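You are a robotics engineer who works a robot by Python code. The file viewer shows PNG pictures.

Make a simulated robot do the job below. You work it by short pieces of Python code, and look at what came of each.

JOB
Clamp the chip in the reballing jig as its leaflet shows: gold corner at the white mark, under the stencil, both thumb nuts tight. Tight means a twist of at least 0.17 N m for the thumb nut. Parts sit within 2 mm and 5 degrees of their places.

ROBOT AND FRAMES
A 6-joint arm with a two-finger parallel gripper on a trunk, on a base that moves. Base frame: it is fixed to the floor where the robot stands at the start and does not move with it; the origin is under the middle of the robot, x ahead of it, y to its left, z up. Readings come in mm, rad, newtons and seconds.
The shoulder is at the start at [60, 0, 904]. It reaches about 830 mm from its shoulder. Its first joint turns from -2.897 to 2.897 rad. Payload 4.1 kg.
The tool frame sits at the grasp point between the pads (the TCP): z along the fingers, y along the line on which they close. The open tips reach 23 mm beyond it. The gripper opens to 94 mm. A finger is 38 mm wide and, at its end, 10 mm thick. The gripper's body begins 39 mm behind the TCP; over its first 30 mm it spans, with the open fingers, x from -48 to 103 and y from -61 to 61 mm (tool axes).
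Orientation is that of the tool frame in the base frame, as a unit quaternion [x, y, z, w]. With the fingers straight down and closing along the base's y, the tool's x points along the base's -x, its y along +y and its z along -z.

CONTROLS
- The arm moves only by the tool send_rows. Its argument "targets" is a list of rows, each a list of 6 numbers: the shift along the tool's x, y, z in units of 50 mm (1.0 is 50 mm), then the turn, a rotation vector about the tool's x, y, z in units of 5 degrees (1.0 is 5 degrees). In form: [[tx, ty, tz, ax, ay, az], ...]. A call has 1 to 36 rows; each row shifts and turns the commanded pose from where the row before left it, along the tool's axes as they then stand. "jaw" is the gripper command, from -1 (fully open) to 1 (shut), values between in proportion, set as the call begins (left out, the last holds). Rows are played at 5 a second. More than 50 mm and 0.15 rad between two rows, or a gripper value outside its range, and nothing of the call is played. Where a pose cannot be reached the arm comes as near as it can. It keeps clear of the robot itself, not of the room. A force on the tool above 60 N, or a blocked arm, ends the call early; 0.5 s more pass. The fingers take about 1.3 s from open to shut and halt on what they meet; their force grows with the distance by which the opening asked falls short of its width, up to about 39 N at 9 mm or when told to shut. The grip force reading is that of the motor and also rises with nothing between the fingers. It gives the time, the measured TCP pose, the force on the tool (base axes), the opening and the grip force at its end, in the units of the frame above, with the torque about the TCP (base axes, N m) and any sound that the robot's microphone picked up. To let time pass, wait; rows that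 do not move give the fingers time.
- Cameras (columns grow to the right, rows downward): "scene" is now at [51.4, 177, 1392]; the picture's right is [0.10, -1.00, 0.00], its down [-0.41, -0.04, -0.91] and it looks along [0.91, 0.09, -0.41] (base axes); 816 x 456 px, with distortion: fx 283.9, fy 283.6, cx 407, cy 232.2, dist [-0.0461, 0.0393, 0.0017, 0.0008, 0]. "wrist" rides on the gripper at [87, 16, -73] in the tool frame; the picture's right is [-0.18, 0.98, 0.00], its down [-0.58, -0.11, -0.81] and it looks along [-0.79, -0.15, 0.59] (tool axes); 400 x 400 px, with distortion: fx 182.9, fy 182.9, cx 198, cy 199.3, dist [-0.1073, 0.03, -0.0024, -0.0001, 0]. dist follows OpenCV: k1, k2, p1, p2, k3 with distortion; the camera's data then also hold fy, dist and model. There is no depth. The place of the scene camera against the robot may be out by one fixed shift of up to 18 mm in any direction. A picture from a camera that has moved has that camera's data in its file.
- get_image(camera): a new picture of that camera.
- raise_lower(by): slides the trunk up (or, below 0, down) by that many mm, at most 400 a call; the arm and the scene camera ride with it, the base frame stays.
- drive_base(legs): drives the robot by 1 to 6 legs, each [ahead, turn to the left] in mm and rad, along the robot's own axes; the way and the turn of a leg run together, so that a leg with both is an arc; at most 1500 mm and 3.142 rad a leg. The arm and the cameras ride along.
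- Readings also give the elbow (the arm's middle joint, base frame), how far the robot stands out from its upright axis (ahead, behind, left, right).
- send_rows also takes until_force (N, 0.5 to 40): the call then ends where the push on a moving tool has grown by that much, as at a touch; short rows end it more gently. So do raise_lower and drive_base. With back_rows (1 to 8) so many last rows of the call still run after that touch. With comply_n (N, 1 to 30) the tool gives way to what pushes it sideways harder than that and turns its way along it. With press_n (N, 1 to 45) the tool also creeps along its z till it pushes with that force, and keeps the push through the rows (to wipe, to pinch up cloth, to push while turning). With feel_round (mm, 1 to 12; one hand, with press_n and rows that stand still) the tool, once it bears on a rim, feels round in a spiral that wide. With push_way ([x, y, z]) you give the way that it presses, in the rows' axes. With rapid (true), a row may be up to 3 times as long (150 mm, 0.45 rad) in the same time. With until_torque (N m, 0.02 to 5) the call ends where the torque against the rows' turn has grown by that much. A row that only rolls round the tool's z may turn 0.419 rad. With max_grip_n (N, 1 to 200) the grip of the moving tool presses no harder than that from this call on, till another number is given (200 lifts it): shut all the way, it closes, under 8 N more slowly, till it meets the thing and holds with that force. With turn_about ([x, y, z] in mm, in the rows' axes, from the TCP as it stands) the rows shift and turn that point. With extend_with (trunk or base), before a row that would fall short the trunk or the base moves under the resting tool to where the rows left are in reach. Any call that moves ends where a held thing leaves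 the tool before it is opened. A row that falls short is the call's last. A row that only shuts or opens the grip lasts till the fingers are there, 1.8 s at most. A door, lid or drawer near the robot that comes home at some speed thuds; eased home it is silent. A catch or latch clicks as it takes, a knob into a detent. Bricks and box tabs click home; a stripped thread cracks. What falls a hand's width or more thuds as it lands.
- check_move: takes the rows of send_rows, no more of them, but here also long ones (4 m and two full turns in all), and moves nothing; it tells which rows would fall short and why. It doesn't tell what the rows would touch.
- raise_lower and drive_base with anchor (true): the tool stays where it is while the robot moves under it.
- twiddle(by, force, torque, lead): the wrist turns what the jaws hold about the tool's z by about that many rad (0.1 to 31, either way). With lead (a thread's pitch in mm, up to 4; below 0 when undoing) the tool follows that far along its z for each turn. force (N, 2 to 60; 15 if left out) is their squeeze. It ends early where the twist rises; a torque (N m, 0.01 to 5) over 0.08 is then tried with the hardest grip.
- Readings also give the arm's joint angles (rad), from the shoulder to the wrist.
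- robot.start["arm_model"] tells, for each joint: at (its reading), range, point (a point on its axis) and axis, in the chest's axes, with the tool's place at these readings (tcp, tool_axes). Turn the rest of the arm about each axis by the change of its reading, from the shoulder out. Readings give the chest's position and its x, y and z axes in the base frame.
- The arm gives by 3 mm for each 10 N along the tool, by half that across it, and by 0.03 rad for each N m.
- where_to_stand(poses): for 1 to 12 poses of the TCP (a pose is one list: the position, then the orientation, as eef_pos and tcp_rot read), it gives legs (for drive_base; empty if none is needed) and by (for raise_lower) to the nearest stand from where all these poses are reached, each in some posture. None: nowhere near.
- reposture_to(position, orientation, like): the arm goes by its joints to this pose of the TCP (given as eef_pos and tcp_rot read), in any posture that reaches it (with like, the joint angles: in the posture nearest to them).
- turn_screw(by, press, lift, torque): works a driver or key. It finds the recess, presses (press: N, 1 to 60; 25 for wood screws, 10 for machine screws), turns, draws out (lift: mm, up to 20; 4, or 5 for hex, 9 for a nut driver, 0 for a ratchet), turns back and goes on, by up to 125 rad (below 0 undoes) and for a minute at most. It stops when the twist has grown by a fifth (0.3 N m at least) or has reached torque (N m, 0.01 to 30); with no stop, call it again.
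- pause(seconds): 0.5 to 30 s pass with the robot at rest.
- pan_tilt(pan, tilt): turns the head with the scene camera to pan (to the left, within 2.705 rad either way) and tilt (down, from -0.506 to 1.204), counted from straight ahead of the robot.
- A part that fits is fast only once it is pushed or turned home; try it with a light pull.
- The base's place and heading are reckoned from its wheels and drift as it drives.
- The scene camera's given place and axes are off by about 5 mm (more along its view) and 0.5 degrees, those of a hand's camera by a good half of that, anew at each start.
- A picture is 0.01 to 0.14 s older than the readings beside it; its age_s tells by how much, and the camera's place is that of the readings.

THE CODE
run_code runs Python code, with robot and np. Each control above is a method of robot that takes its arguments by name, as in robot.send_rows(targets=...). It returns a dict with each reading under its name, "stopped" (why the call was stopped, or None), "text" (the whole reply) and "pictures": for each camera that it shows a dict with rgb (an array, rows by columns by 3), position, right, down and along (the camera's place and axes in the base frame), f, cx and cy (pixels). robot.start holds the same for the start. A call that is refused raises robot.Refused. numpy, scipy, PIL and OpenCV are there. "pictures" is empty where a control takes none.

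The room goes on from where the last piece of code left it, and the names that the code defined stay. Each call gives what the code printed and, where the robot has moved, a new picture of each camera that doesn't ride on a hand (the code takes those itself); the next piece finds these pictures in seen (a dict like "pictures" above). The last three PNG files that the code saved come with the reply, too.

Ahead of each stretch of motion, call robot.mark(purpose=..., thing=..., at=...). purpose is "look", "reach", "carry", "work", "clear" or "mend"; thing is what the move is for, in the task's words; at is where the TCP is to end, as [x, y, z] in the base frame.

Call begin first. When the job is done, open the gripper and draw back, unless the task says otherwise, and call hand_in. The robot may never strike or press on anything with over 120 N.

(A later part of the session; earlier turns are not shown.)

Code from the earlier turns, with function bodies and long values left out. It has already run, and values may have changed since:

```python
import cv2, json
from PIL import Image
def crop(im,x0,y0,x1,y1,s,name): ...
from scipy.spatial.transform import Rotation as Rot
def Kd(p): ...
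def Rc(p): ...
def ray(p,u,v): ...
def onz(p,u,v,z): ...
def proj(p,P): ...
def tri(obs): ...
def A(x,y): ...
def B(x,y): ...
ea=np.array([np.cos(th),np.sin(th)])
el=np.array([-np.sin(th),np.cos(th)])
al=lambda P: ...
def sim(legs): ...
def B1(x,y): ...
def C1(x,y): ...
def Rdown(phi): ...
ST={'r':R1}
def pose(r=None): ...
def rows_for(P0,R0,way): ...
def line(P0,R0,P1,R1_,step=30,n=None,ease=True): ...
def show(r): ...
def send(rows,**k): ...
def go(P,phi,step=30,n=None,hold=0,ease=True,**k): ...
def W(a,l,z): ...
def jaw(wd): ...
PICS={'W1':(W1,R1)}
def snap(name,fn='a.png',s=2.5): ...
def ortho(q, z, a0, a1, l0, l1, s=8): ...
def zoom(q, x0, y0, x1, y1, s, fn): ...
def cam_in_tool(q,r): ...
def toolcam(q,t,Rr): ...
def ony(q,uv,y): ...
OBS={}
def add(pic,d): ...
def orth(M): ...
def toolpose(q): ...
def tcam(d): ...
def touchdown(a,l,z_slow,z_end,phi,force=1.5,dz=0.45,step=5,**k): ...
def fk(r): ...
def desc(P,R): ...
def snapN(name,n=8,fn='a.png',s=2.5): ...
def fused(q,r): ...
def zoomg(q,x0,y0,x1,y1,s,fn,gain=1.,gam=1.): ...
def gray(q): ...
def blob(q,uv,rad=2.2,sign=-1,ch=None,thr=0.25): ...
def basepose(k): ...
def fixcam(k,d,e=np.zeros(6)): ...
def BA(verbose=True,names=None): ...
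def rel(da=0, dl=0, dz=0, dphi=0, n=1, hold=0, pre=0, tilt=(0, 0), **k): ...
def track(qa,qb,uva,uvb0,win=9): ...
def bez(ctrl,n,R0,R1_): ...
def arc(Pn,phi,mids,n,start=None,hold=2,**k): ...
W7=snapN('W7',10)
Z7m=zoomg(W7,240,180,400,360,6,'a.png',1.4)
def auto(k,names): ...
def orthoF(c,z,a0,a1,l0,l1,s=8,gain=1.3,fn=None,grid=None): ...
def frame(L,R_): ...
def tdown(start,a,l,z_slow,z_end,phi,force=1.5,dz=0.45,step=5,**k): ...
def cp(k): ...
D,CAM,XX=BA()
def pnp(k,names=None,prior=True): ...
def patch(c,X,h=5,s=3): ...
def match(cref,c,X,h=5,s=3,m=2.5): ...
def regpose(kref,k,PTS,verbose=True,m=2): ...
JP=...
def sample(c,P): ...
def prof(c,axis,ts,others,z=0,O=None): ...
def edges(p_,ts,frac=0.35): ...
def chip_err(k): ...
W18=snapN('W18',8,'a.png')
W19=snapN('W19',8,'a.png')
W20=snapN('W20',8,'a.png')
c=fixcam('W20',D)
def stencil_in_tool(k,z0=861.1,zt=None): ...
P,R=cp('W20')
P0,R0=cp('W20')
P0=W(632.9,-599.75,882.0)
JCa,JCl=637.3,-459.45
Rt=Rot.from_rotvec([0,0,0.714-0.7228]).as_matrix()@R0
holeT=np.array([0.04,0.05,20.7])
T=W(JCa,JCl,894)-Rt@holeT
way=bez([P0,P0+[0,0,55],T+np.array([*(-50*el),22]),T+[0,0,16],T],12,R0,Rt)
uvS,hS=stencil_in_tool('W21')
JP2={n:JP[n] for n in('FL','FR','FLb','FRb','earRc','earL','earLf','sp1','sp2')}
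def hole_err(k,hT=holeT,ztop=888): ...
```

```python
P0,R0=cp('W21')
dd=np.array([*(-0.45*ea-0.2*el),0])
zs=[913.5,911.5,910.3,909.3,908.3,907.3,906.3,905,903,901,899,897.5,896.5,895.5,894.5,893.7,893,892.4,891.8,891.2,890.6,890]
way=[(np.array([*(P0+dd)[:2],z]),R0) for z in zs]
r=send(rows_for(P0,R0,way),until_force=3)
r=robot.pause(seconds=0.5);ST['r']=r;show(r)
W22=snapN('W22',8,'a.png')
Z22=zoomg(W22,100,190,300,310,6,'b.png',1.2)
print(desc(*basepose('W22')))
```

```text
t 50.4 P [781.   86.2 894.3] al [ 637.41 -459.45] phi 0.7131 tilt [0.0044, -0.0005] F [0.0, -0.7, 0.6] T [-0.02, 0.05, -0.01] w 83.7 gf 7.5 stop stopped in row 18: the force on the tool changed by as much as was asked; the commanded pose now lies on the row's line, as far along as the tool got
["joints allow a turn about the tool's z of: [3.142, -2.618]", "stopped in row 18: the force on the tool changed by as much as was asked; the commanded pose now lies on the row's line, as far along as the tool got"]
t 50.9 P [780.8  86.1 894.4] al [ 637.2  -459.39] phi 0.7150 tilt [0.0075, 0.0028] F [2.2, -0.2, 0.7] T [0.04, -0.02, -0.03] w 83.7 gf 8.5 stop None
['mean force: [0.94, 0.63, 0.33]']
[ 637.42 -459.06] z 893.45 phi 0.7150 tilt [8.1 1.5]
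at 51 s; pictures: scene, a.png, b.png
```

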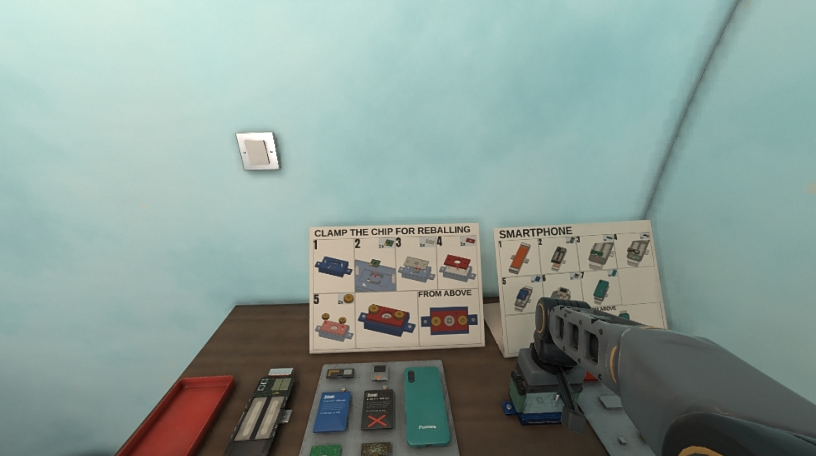

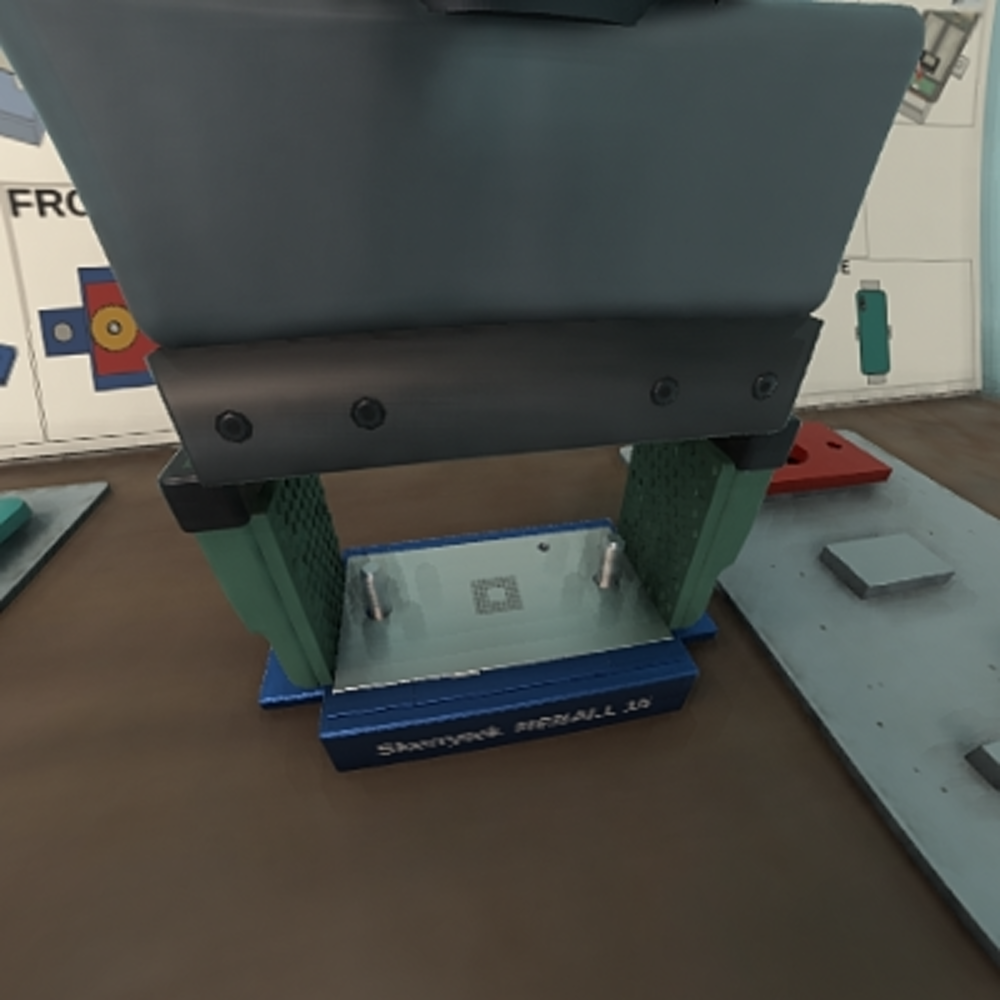

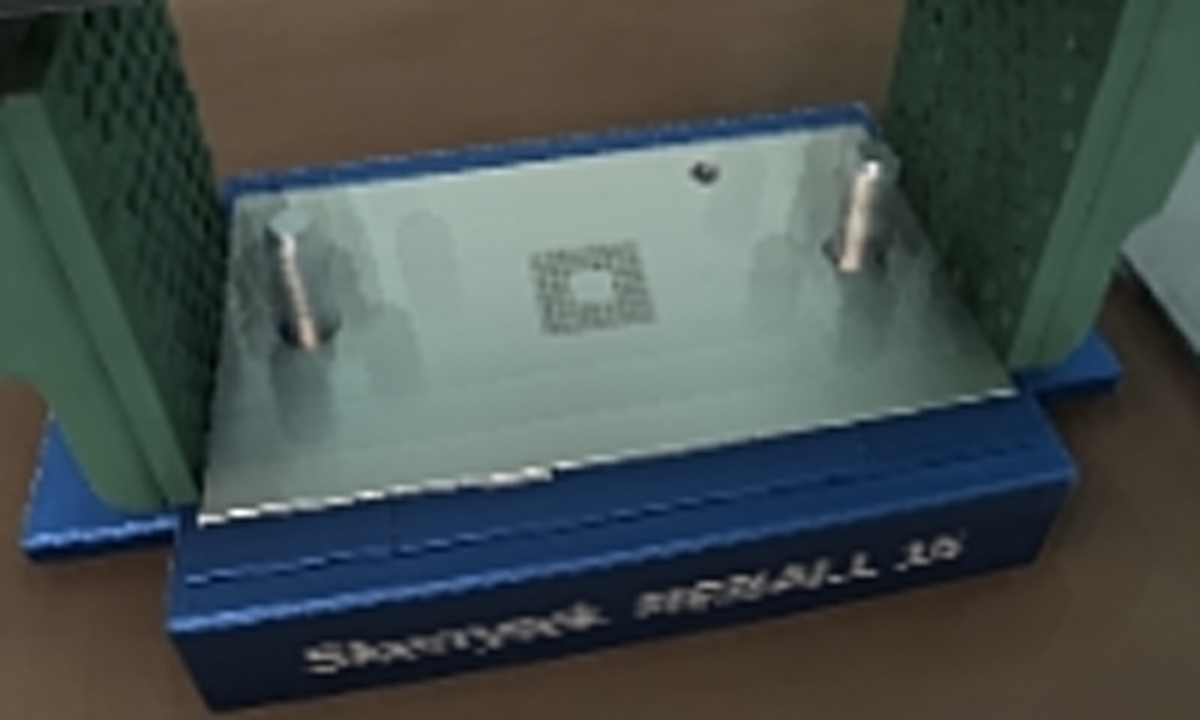

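```python
JP3={n:JP[n] for n in('FL','FR','FLb','FRb','earRc','earLf','sp1','sp2')};JP3['sp4']=(XX['sp4'],3)
regpose('W12','W22',JP3,m=2.5);hole_err('W22')
P,R=cp('W22');print('tips z',[(P+R@[x,y,23])[2].round(2) for x in(-19,19) for y in(-43,43)])
Z22p=zoomg(W22,200,205,260,245,16,'b.png',1.2)
```

```text
W22 [ 636.73 -458.9 ] z 893.25 phi 0.7144 tilt [7.5 1.3] res {'FL': 0.14, 'FR': 0.27, 'FLb': 0.51, 'FRb': 0.15, 'earRc': 0.04, 'earLf': 0.02, 'sp1': 0.06, 'sp2': 0.16, 'sp4': 0.06}
W22 centre err [-0.48  0.52] z 872.55
tips z [np.float64(870.54), np.float64(870.2), np.float64(870.29), np.float64(869.95)]
at 51 s; pictures: b.png
```

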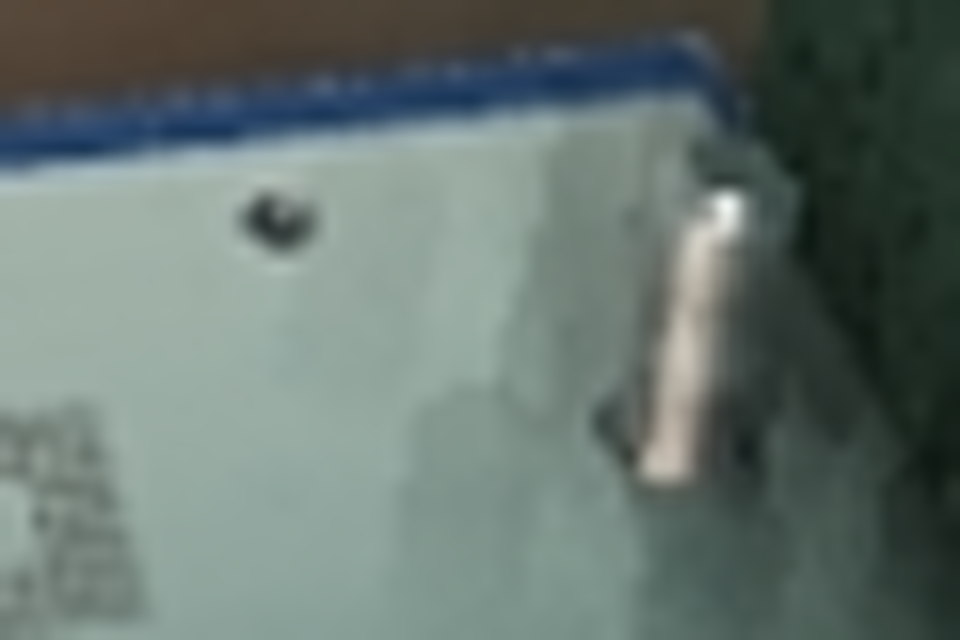

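```python
robot.mark(purpose='clear',thing='stencil',at=[float(x) for x in cp('W22')[0]])
r=send([[0.]*6]*2,jaw=-1.0)
W23=snapN('W23',8,None)
regpose('W12','W23',JP3,m=2.5)
Z23=zoomg(W23,100,190,300,310,6,'a.png',1.2)
orthoF(CAM['W23'],870.3,600,675,-512,-407,11,1.2,'b.png',5);
```

```text
t 51.8 P [780.7  86.1 894.3] al [ 637.12 -459.32] phi 0.7150 tilt [0.0075, 0.0028] F [-1.2, -0.4, -0.2] T [0.02, -0.03, -0.02] w 93.9 gf 0.0 stop None
['mean force: [0.84, 0.1, 0.11]', "joints allow a turn about the tool's z of: [3.142, -2.618]"]
W23 [ 636.72 -458.83] z 893.09 phi 0.7138 tilt [8.  1.1] res {'FL': 0.3, 'FR': 0.44, 'FLb': 0.47, 'FRb': 0.24, 'earRc': 0.81, 'earLf': 0.23, 'sp1': 0.04, 'sp2': 0.12, 'sp4': 0.1}
at 52 s; pictures: scene, a.png, b.png
```

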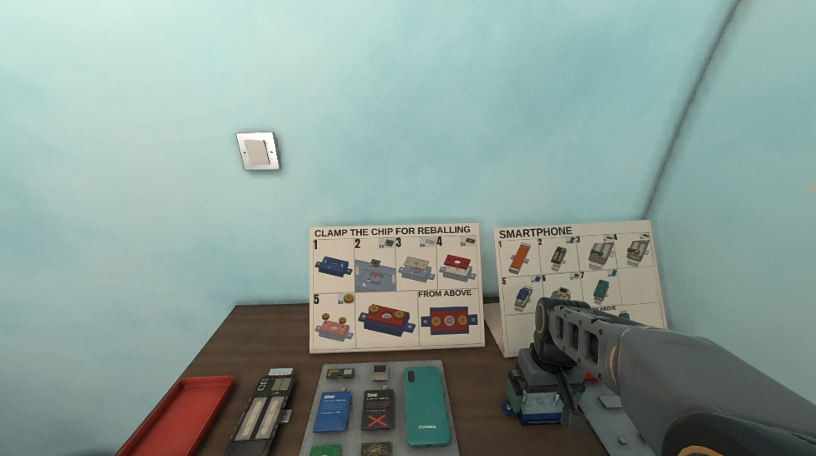

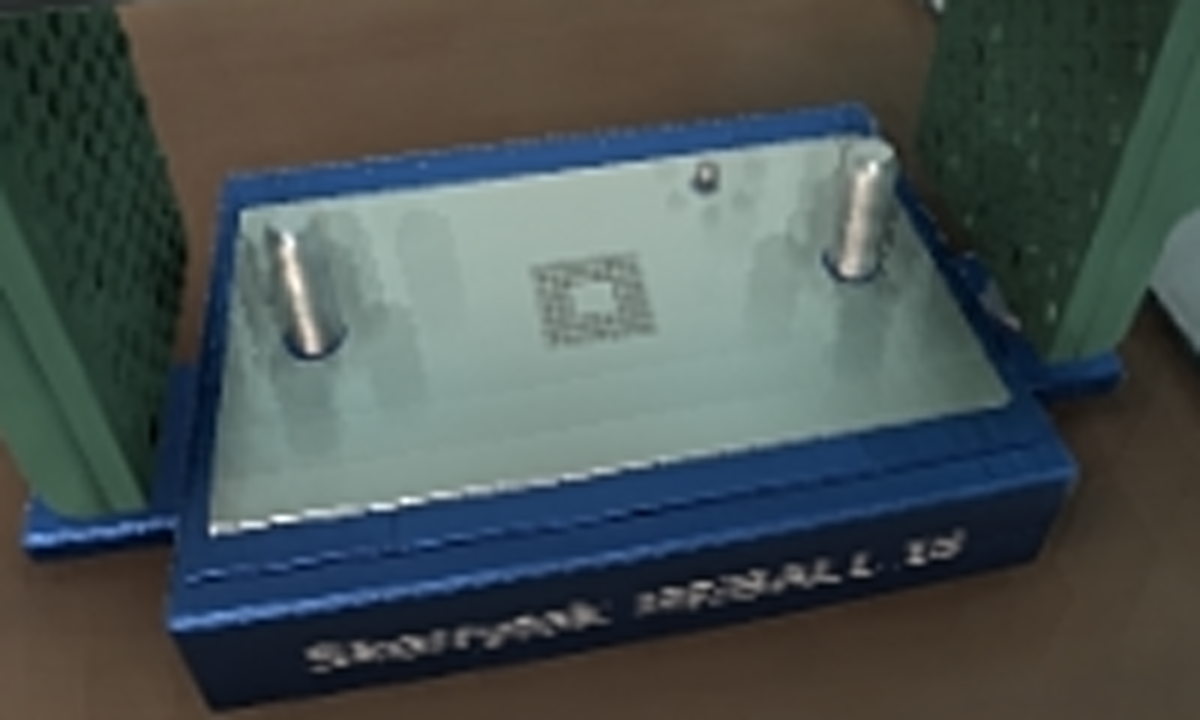

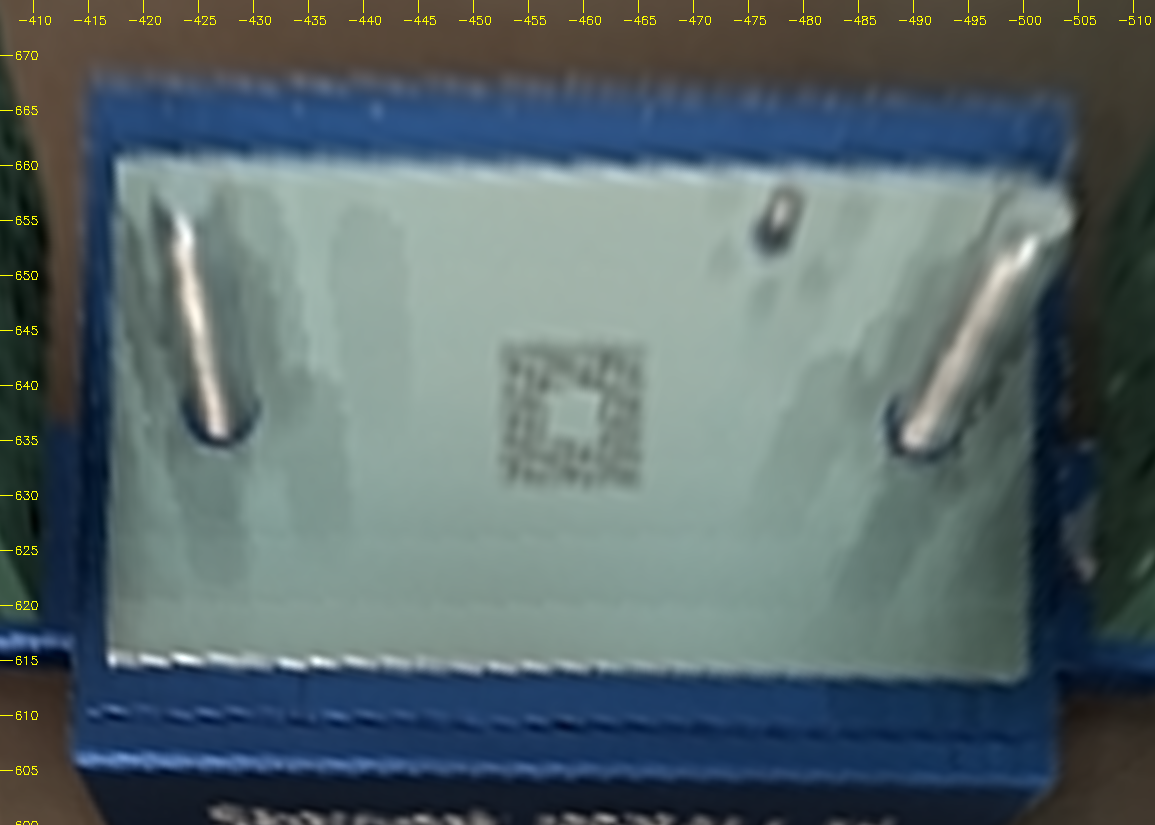

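```python
OBS['rdR']={'W1':C1(888,152),'W7':blob(W7,Z7m(480,161),4.2,-1,(1,0,0))}
XX['rdR']=onz(CAM['W7'],*OBS['rdR']['W7'],868.26)
OBS['rdR']['W18']=blob(W18,proj(CAM['W18'],XX['rdR'])[0],4.2,-1,(1,0,0))
for k in('W7','W18'): OBS['rdL'][k]=blob(PICS[k][0],OBS['rdL'][k],4.4,-1,(1,0,0))
for n in('rdL','rdR'):
    X,res=tri([(CAM[k],*uv) for k,uv in OBS[n].items()]);XX[n]=X;print(n,al(X),X[2],res)
a_=orthoF(CAM['W7'],868.2,665,735,-660,-550,10,1.4,'a.png',5)
a_=orthoF(CAM['W18'],868.2,665,735,-660,-550,10,1.4,'b.png',5)
Z19r=zoomg(W19,135,170,255,215,9,'c.png',1.6)
```

```text
rdL [ 701.39 -573.7 ] 868.1767672586361 [array([-0.1, -0. ]), array([0.1, 0. ]), array([ 0. , -0.1]), array([-0.1,  0.1])]
rdR [ 700.05 -637.47] 868.0754170834415 [array([-0., -0.]), array([-0. , -0.1]), array([0.1, 0.2])]
at 52 s; pictures: a.png, b.png, c.png
```

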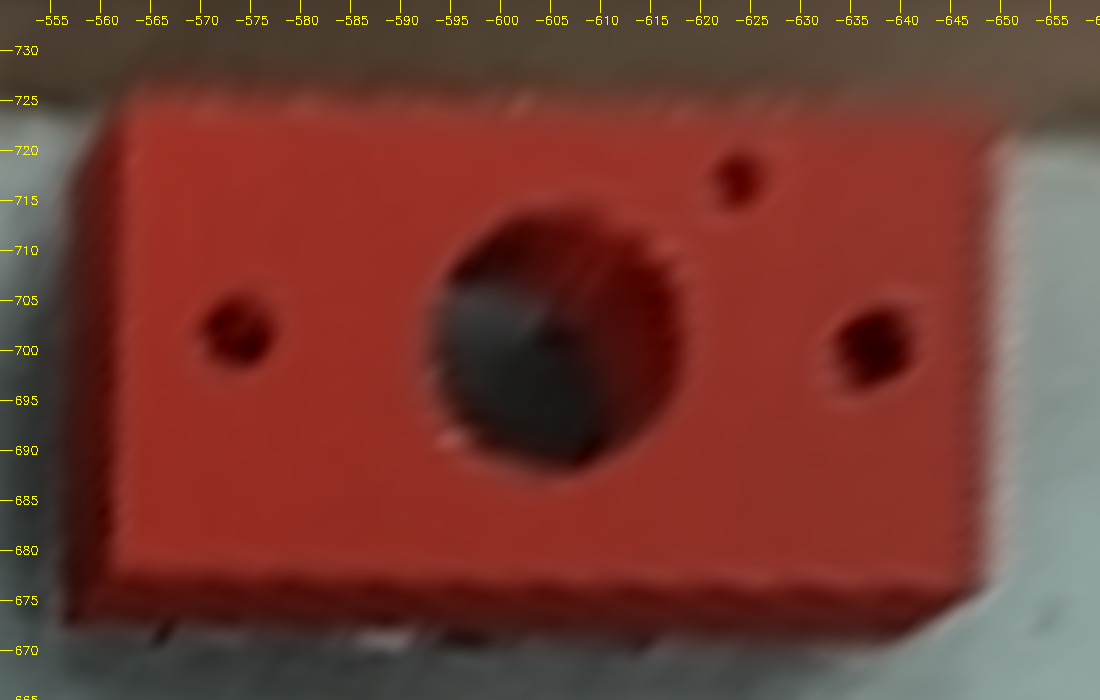

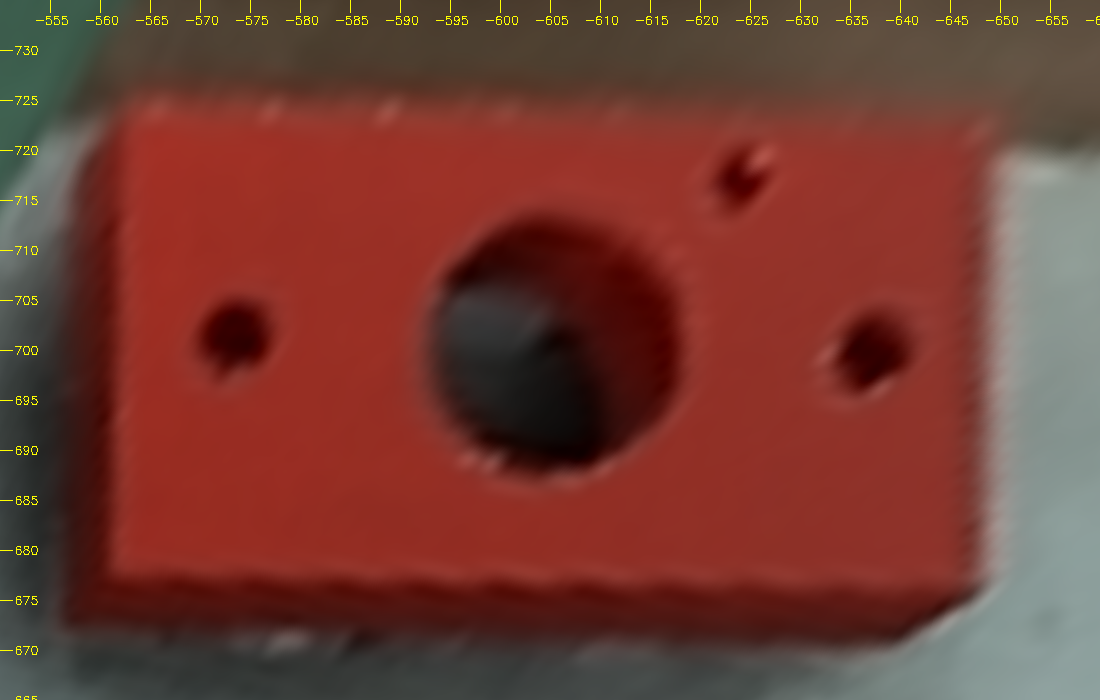

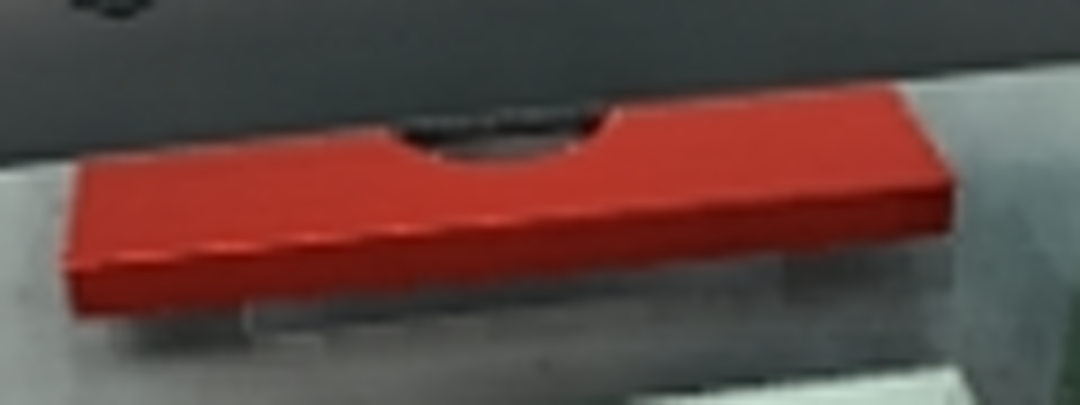

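```python
rc_,ra,rl=frame(XX['rdL'],XX['rdR']);phiR=np.arctan2(ra[1],ra[0]);print(al(rc_),phiR)
robot.mark(purpose='reach',thing='red frame',at=[*map(float,rc_),885.5])
P0,R0=cp('W23');P0=W(637.0,-459.2,893.2)
T=np.array([*rc_,899])
way=bez([P0,P0+[0,0,45],W(645,-480,945),T+[0,0,45],T],12,R0,Rdown(phiR))
print([(round(al(p_)[0]),round(al(p_)[1]),round(p_[2])) for p_,_ in way])
r=send(rows_for(P0,R0,way)+[[0.]*6]*1)
W24=snapN('W24',8,'a.png')
def redholes(k):
    q=PICS[k][0];c=fixcam(k,D)
    for n in('rdL','rdR'):
        g=proj(c,XX[n])[0];OBS[n][k]=blob(q,g,6.5,-1,(1,0,0));print(n,np.array(OBS[n][k])-g)
redholes('W24');pnp('W24')
P,R=cp('W24')
for n in('rdL','rdR'): print(n,R.T@(XX[n]-P))
```

```text
[ 700.72 -605.59] 0.7134094632249783
[(637, -459, 900), (638, -461, 910), (640, -466, 920), (644, -475, 928), (650, -491, 934), (660, -513, 937), (671, -538, 936), (682, -564, 932), (691, -584, 924), (697, -598, 915), (700, -604, 906), (701, -606, 899)]
t 54.6 P [927.2  19.8 898.6] al [ 701.42 -606.72] phi 0.7150 tilt [0.0, 0.0] F [0.0, -0.6, -0.1] T [-0.01, 0.0, 0.01] w 93.9 gf 0.2 stop None
["joints allow a turn about the tool's z of: [3.491, -2.443]"]
rdL [-1.92 -0.23]
rdR [-1.2 -0.4]
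W24 [ 701.4  -605.86] z 898.96 phi 0.7143 tilt [ 0.7 -2.4] res {'rdL': 0.24, 'rdR': 0.11}
rdL [ 0.63 32.22 30.71]
rdR [  0.68 -31.57  30.96]
at 55 s; pictures: scene, a.png
```

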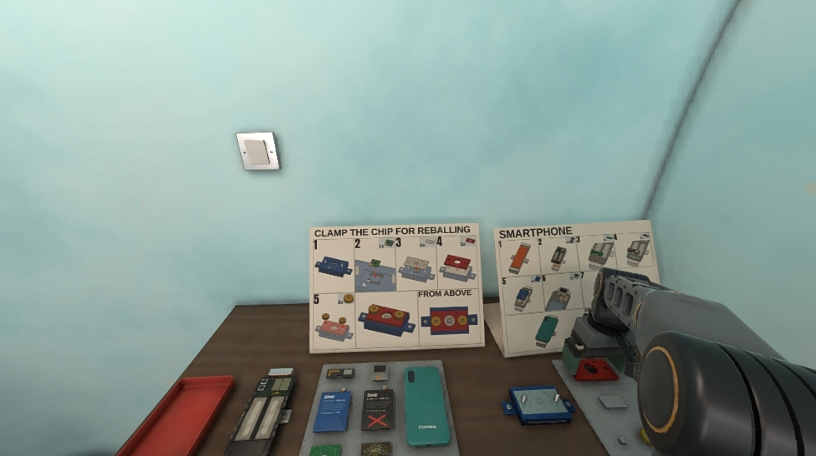

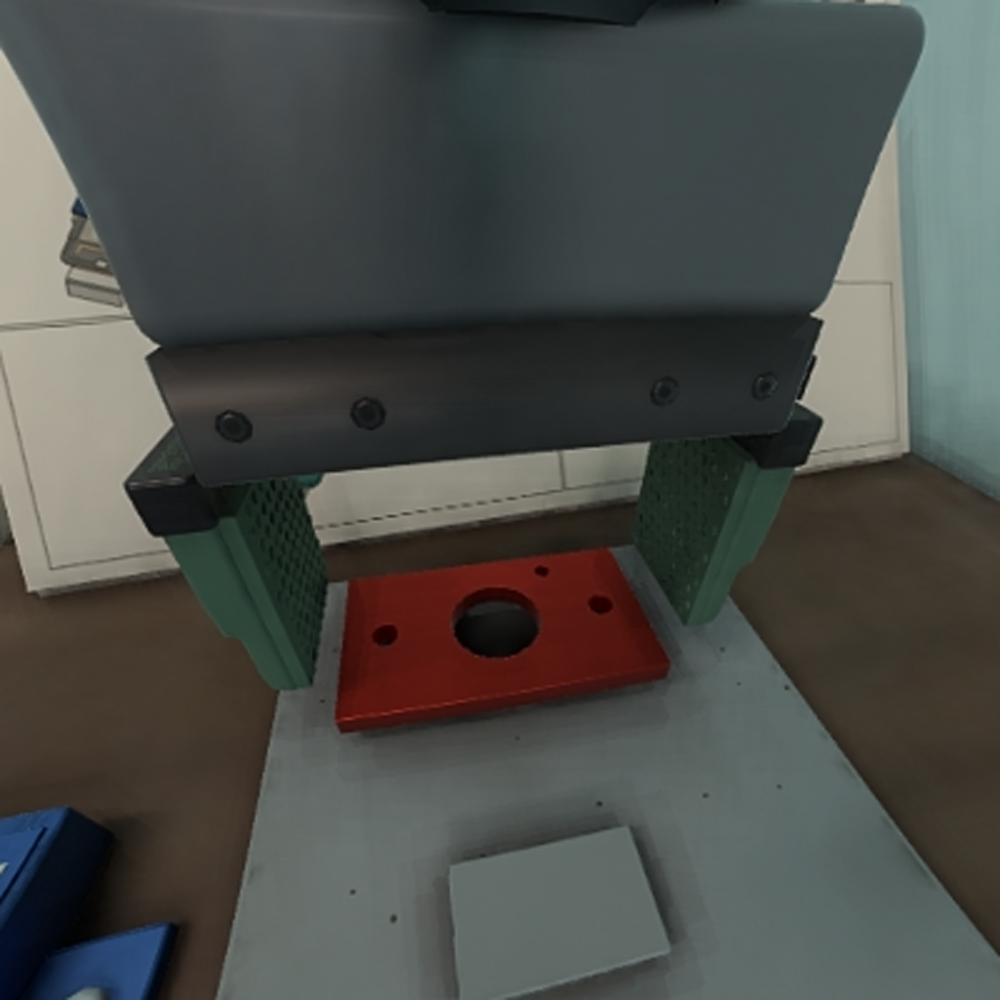

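```python
P0,R0=cp('W24')
way=line(P0,R0,np.array([*(P0[:2]-0.5*ea+0.2*el),885.3]),R0,n=3)
r=send(rows_for(P0,R0,way),until_force=5)
assert r['stopped'] is None
r=send([[0.]*6]*2,jaw=1.0,max_grip_n=15)
W25=snapN('W25',8,'a.png')
redholes('W25');pnp('W25')
def holes_in_tool(k,z0,ch=(1,0,0)):
    q=PICS[k][0];c=tcam(D);uvs=[blob(q,proj(c,[0,y,z0])[0],7.5,-1,ch) for y in(32,-32)]
    for z in(z0-.5,z0,z0+.5):
        A_=[onz(c,*uv,z) for uv in uvs];print(z,A_,np.linalg.norm(A_[0]-A_[1]))
    return uvs
uvR=holes_in_tool('W25',17.2)
```

```text
t 55.7 P [926.3  19.9 886.4] al [ 700.82 -606.04] phi 0.7150 tilt [0.0, 0.0] F [1.1, -0.2, 0.0] T [-0.01, -0.02, 0.02] w 93.9 gf 0.0 stop None
["joints allow a turn about the tool's z of: [3.491, -2.443]"]
t 56.8 P [926.3  19.9 886.2] al [ 700.82 -606.04] phi 0.7150 tilt [0.0, 0.0] F [-0.1, -0.5, -0.2] T [0.0, 0.0, -0.01] w 87.4 gf 14.3 stop None
['mean force: [0.14, 0.12, -0.31]', "joints allow a turn about the tool's z of: [3.491, -2.443]"]
rdL [-0.69  0.13]
rdR [-0.83  0.3 ]
W25 [ 700.74 -605.71] z 885.17 phi 0.7140 tilt [ 0.1 -2.4] res {'rdL': 0.05, 'rdR': 0.08}
16.7 [array([ 0.23, 32.03, 16.7 ]), array([  0.37, -31.66,  16.7 ])] 63.68623881758985
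17.2 [array([-0.23, 32.12, 17.2 ]), array([ -0.09, -31.91,  17.2 ])] 64.03406861428131
17.7 [array([-0.7 , 32.22, 17.7 ]), array([ -0.56, -32.16,  17.7 ])] 64.38189841097277
at 57 s; pictures: scene, a.png
```

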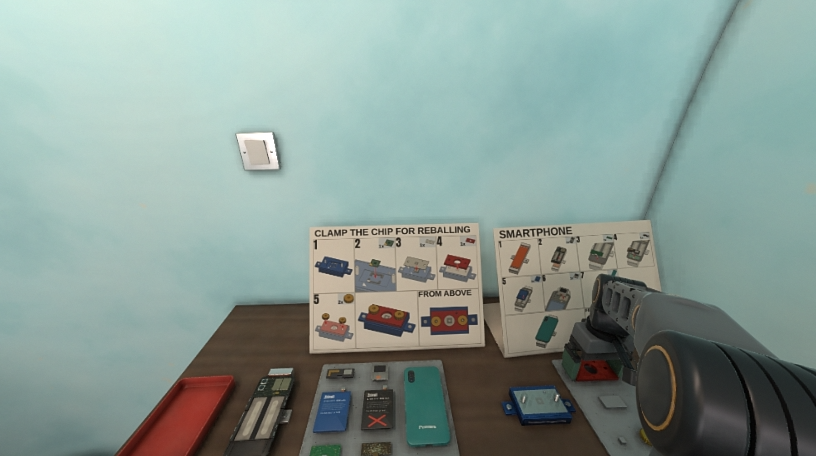

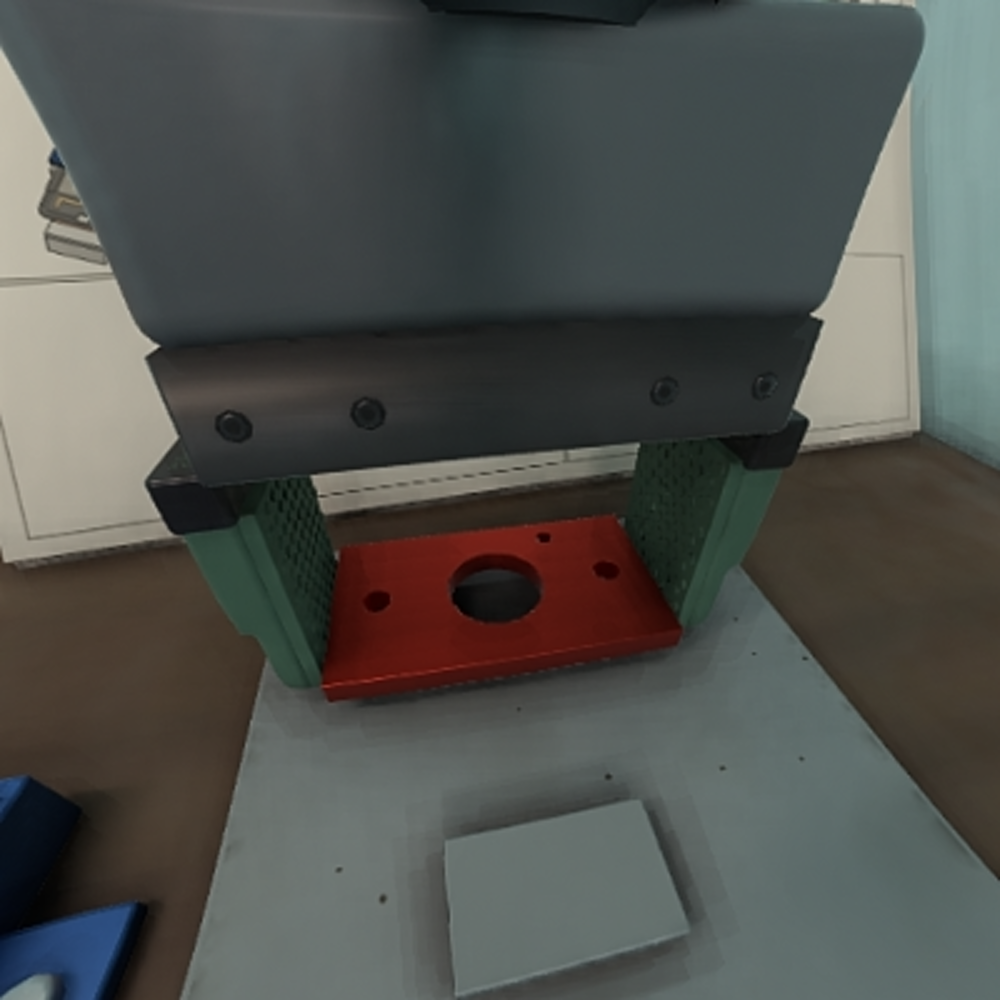

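```python
P0,R0=cp('W25');P0=W(700.7,-605.7,885.3)
holeT=np.array([-0.12,0.1,24.1]);Rt=R0
T=W(JCa,JCl,893.5)-Rt@holeT;print(al(T),T[2])
robot.mark(purpose='carry',thing='red frame',at=[float(x) for x in T-[0,0,23.2]])
way=bez([P0,P0+[0,0,55],T+np.array([*(-50*el+20*ea),22]),T+[0,0,16],T],12,R0,Rt)
print([(round(al(p_)[0]),round(al(p_)[1]),round(p_[2])) for p_,_ in way])
r=send(rows_for(P0,R0,way)+[[0.]*6]*1)
W26=snapN('W26',8,'a.png')
uvR=holes_in_tool('W26',17.2)
JP4={n:JP2[n] for n in JP2 if n not in('wtri','earL')}
for ref in('W21','W7'):
    CAM.pop('W26',None);regpose(ref,'W26',JP4,m=3);hole_err('W26',holeT)
print(desc(*basepose('W26')))
```

```text
[ 637.21 -459.5 ] 917.6003004082177
[(700, -605, 894), (698, -600, 905), (693, -589, 916), (685, -571, 925), (675, -548, 931), (665, -524, 934), (655, -501, 933), (647, -483, 931), (642, -470, 928), (639, -463, 924), (637, -460, 920), (637, -460, 918)]
t 59.5 P [781.4  86.7 916.3] al [ 638.05 -459.35] phi 0.7150 tilt [0.0, 0.0] F [0.5, 0.5, -0.8] T [-0.01, 0.04, 0.0] w 87.4 gf 14.3 stop None
["joints allow a turn about the tool's z of: [3.142, -2.618]"]
16.7 [array([ 0.08, 32.06, 16.7 ]), array([  0.36, -31.38,  16.7 ])] 63.444697657351675
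17.2 [array([-0.38, 32.16, 17.2 ]), array([ -0.1 , -31.63,  17.2 ])] 63.79120824891786
17.7 [array([-0.85, 32.26, 17.7 ]), array([ -0.56, -31.88,  17.7 ])] 64.13771884048403
W26 [ 636.79 -459.25] z 918.70 phi 0.7131 tilt [ 0.1 -3. ] res {'FL': 0.21, 'FR': 0.09, 'FLb': 0.45, 'FRb': 0.08, 'earRc': 0.05, 'earLf': 0.12, 'sp1': 0.12, 'sp2': 0.06, 'sp4': 0.14, 'riser': 0.04}
W26 centre err [-0.44  0.25] z 894.60
W26 [ 636.78 -459.3 ] z 918.61 phi 0.7131 tilt [ 0.3 -3.2] res {'FL': 0.24, 'FR': 0.05, 'FLb': 0.58, 'FRb': 0.23, 'earRc': 0.14, 'earLf': 0.09, 'sp1': 0.08, 'sp2': 0.08, 'sp4': 0.13, 'riser': 0.04}
W26 centre err [-0.44  0.18] z 894.51
[ 637.46 -459.32] z 916.85 phi 0.7149 tilt [ 0.4 -2.6]
at 60 s; pictures: scene, a.png
```

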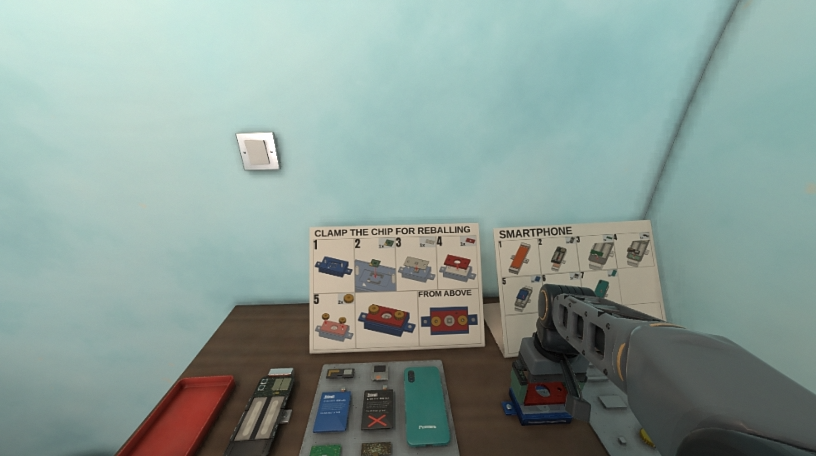

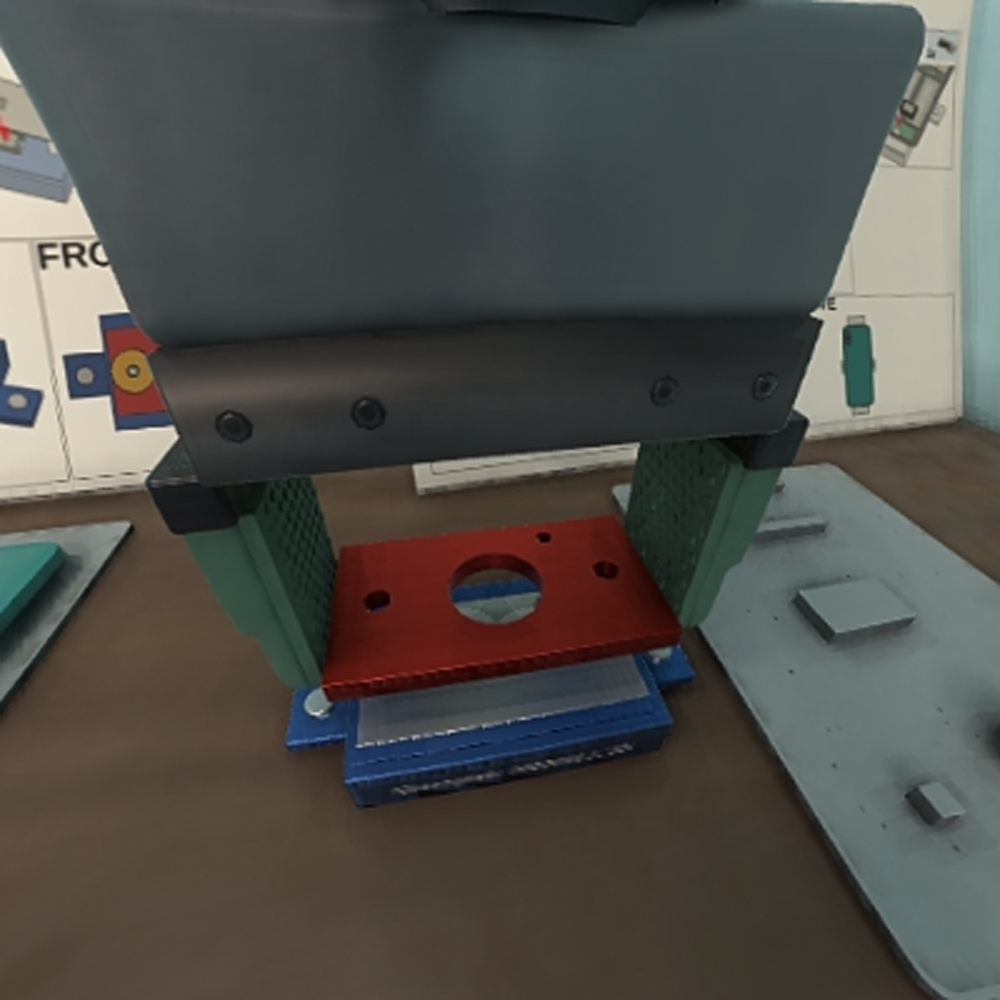

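```python
P0,R0=cp('W26');P0=P0-[0,0,0.6]
dd=np.array([*(0.35*ea-0.1*el),0])
zs=[915.5,913.8,912.6,911.4,910.2,908.5,906,903.5,901,899,897.8,896.8,895.8,895,894.3,893.6,892.9,892.2,891.5]
way=[(np.array([*(P0+dd)[:2],z]),R0) for z in zs]
r=send(rows_for(P0,R0,way),until_force=4)
r=robot.pause(seconds=0.5);ST['r']=r;show(r)
W27=snapN('W27',8,'a.png')
Z27=zoomg(W27,100,190,300,310,6,'b.png',1.3)
print(desc(*basepose('W27')))
regpose('W22','W27',JP3,m=2.5);hole_err('W27',holeT)
```

```text
t 63.8 P [781.3  85.9 894.4] al [ 637.44 -459.87] phi 0.7150 tilt [0.0007, -0.0019] F [0.3, 1.0, 0.6] T [0.01, -0.02, -0.03] w 87.4 gf 14.2 stop stopped in row 19: the force on the tool changed by as much as was asked; the commanded pose now lies on the row's line, as far along as the tool got
["joints allow a turn about the tool's z of: [3.142, -2.618]", "stopped in row 19: the force on the tool changed by as much as was asked; the commanded pose now lies on the row's line, as far along as the tool got"]
t 64.3 P [781.3  85.9 894.4] al [ 637.44 -459.87] phi 0.7150 tilt [0.0007, -0.0019] F [-0.5, -0.6, -0.5] T [-0.05, -0.06, 0.01] w 87.4 gf 14.1 stop None
['mean force: [-0.33, 0.37, 0.34]']
[ 637.19 -459.87] z 894.73 phi 0.7144 tilt [ 1.6 -2.6]
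W27 [ 636.62 -459.65] z 894.49 phi 0.7147 tilt [ 1.5 -2.3] res {'FL': 0.06, 'FR': 0.1, 'FLb': 0.09, 'FRb': 0.04, 'earRc': 0.22, 'earLf': 0.03, 'sp1': 0.11, 'sp2': 0.03, 'sp4': 0.09}
W27 centre err [-0.57 -0.17] z 870.39
at 64 s; pictures: scene, a.png, b.png
```

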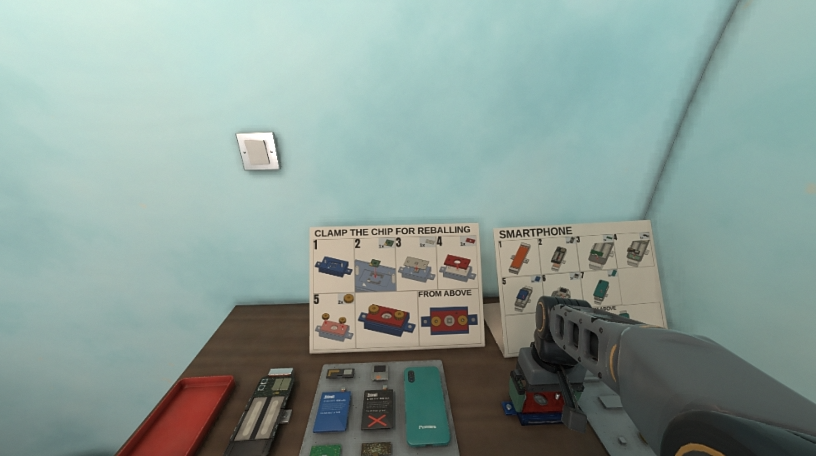

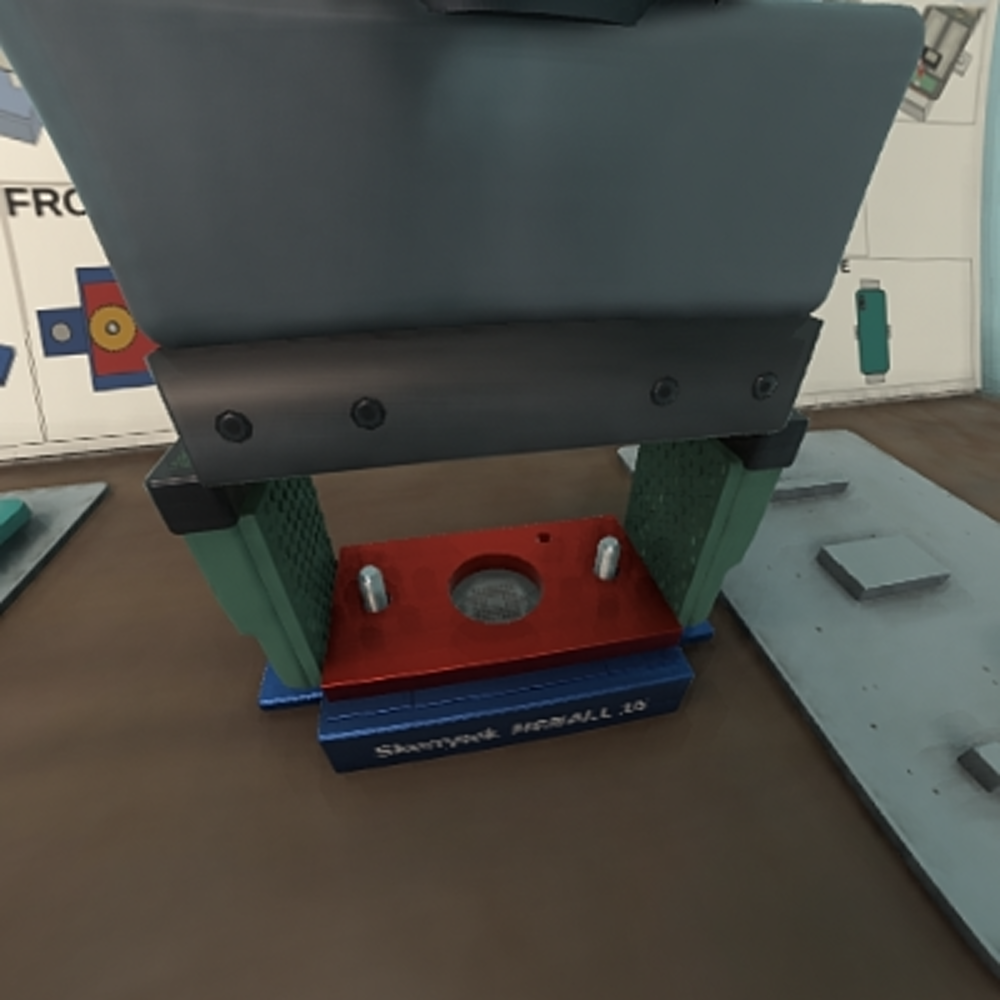

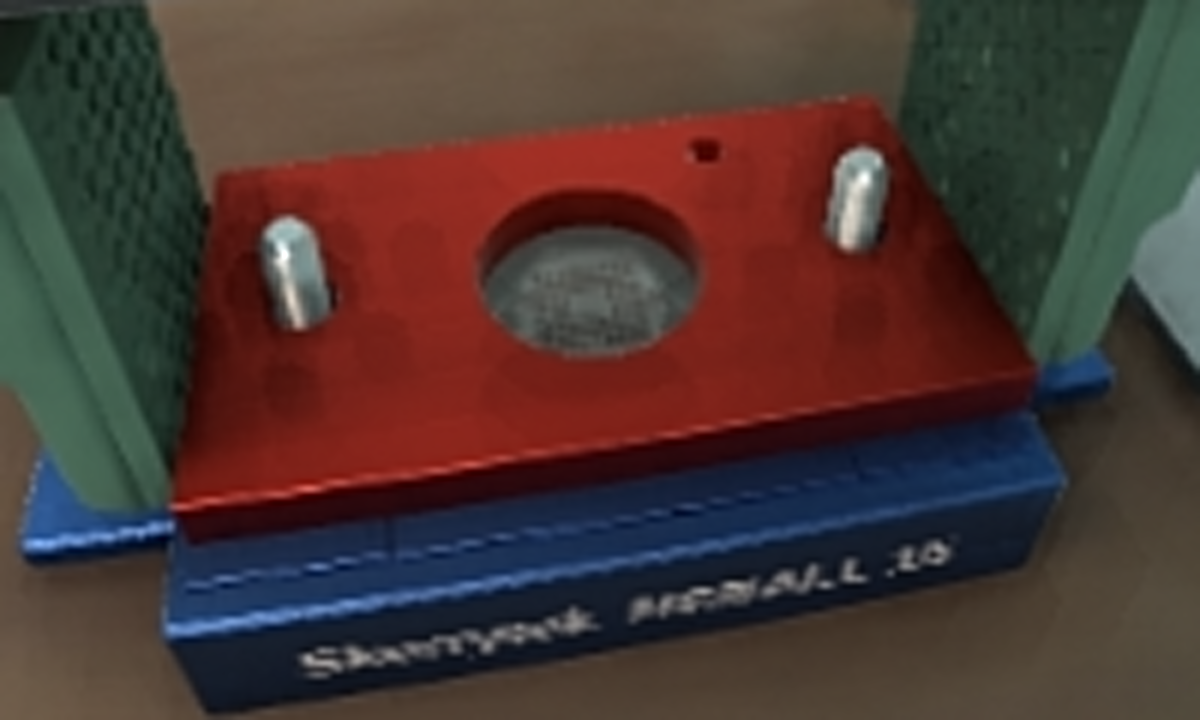

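```python
def overlay(c,curves,x0,y0,x1,y1,s,fn,gain=1.4):
    im=c.get('F',c['rgb'].astype('f4'))[::-1,::-1]
    o=np.clip(cv2.resize(np.ascontiguousarray(im[y0:y1,x0:x1]),None,fx=s,fy=s,interpolation=cv2.INTER_CUBIC)*gain,0,255).astype('u1')
    for P,col in curves:
        uv=((399-proj(c,P))-[x0,y0]+.5)*s-.5
        for u,v in uv: cv2.circle(o,(int(round(u)),int(round(v))),1,col,-1)
    Image.fromarray(o).save(fn)
def circ(C,r_,z=None,n=48):
    t=np.linspace(0,2*np.pi,n,endpoint=False);return np.c_[C[0]+r_*np.cos(t),C[1]+r_*np.sin(t),np.full(n,C[2] if z is None else z)]
cv_=[]
for n in('nutL','nutR'):
    cv_+=[(circ(XX[n],12),(255,0,0)),(circ(XX[n],3,n=16),(255,0,0)),(circ(XX[n],13,856.9),(0,255,255)),(circ(XX[n],13,853.8),(255,255,255))]
overlay(CAM['W4'],cv_,235,200,330,255,12,'a.png')
overlay(CAM['W20'],cv_,225,275,375,370,8,'b.png')
orthoF(CAM['W20'],866.9,548,592,-678,-595,13,1.4,'c.png',5);
```

```text
at 64 s; pictures: a.png, b.png, c.png
```

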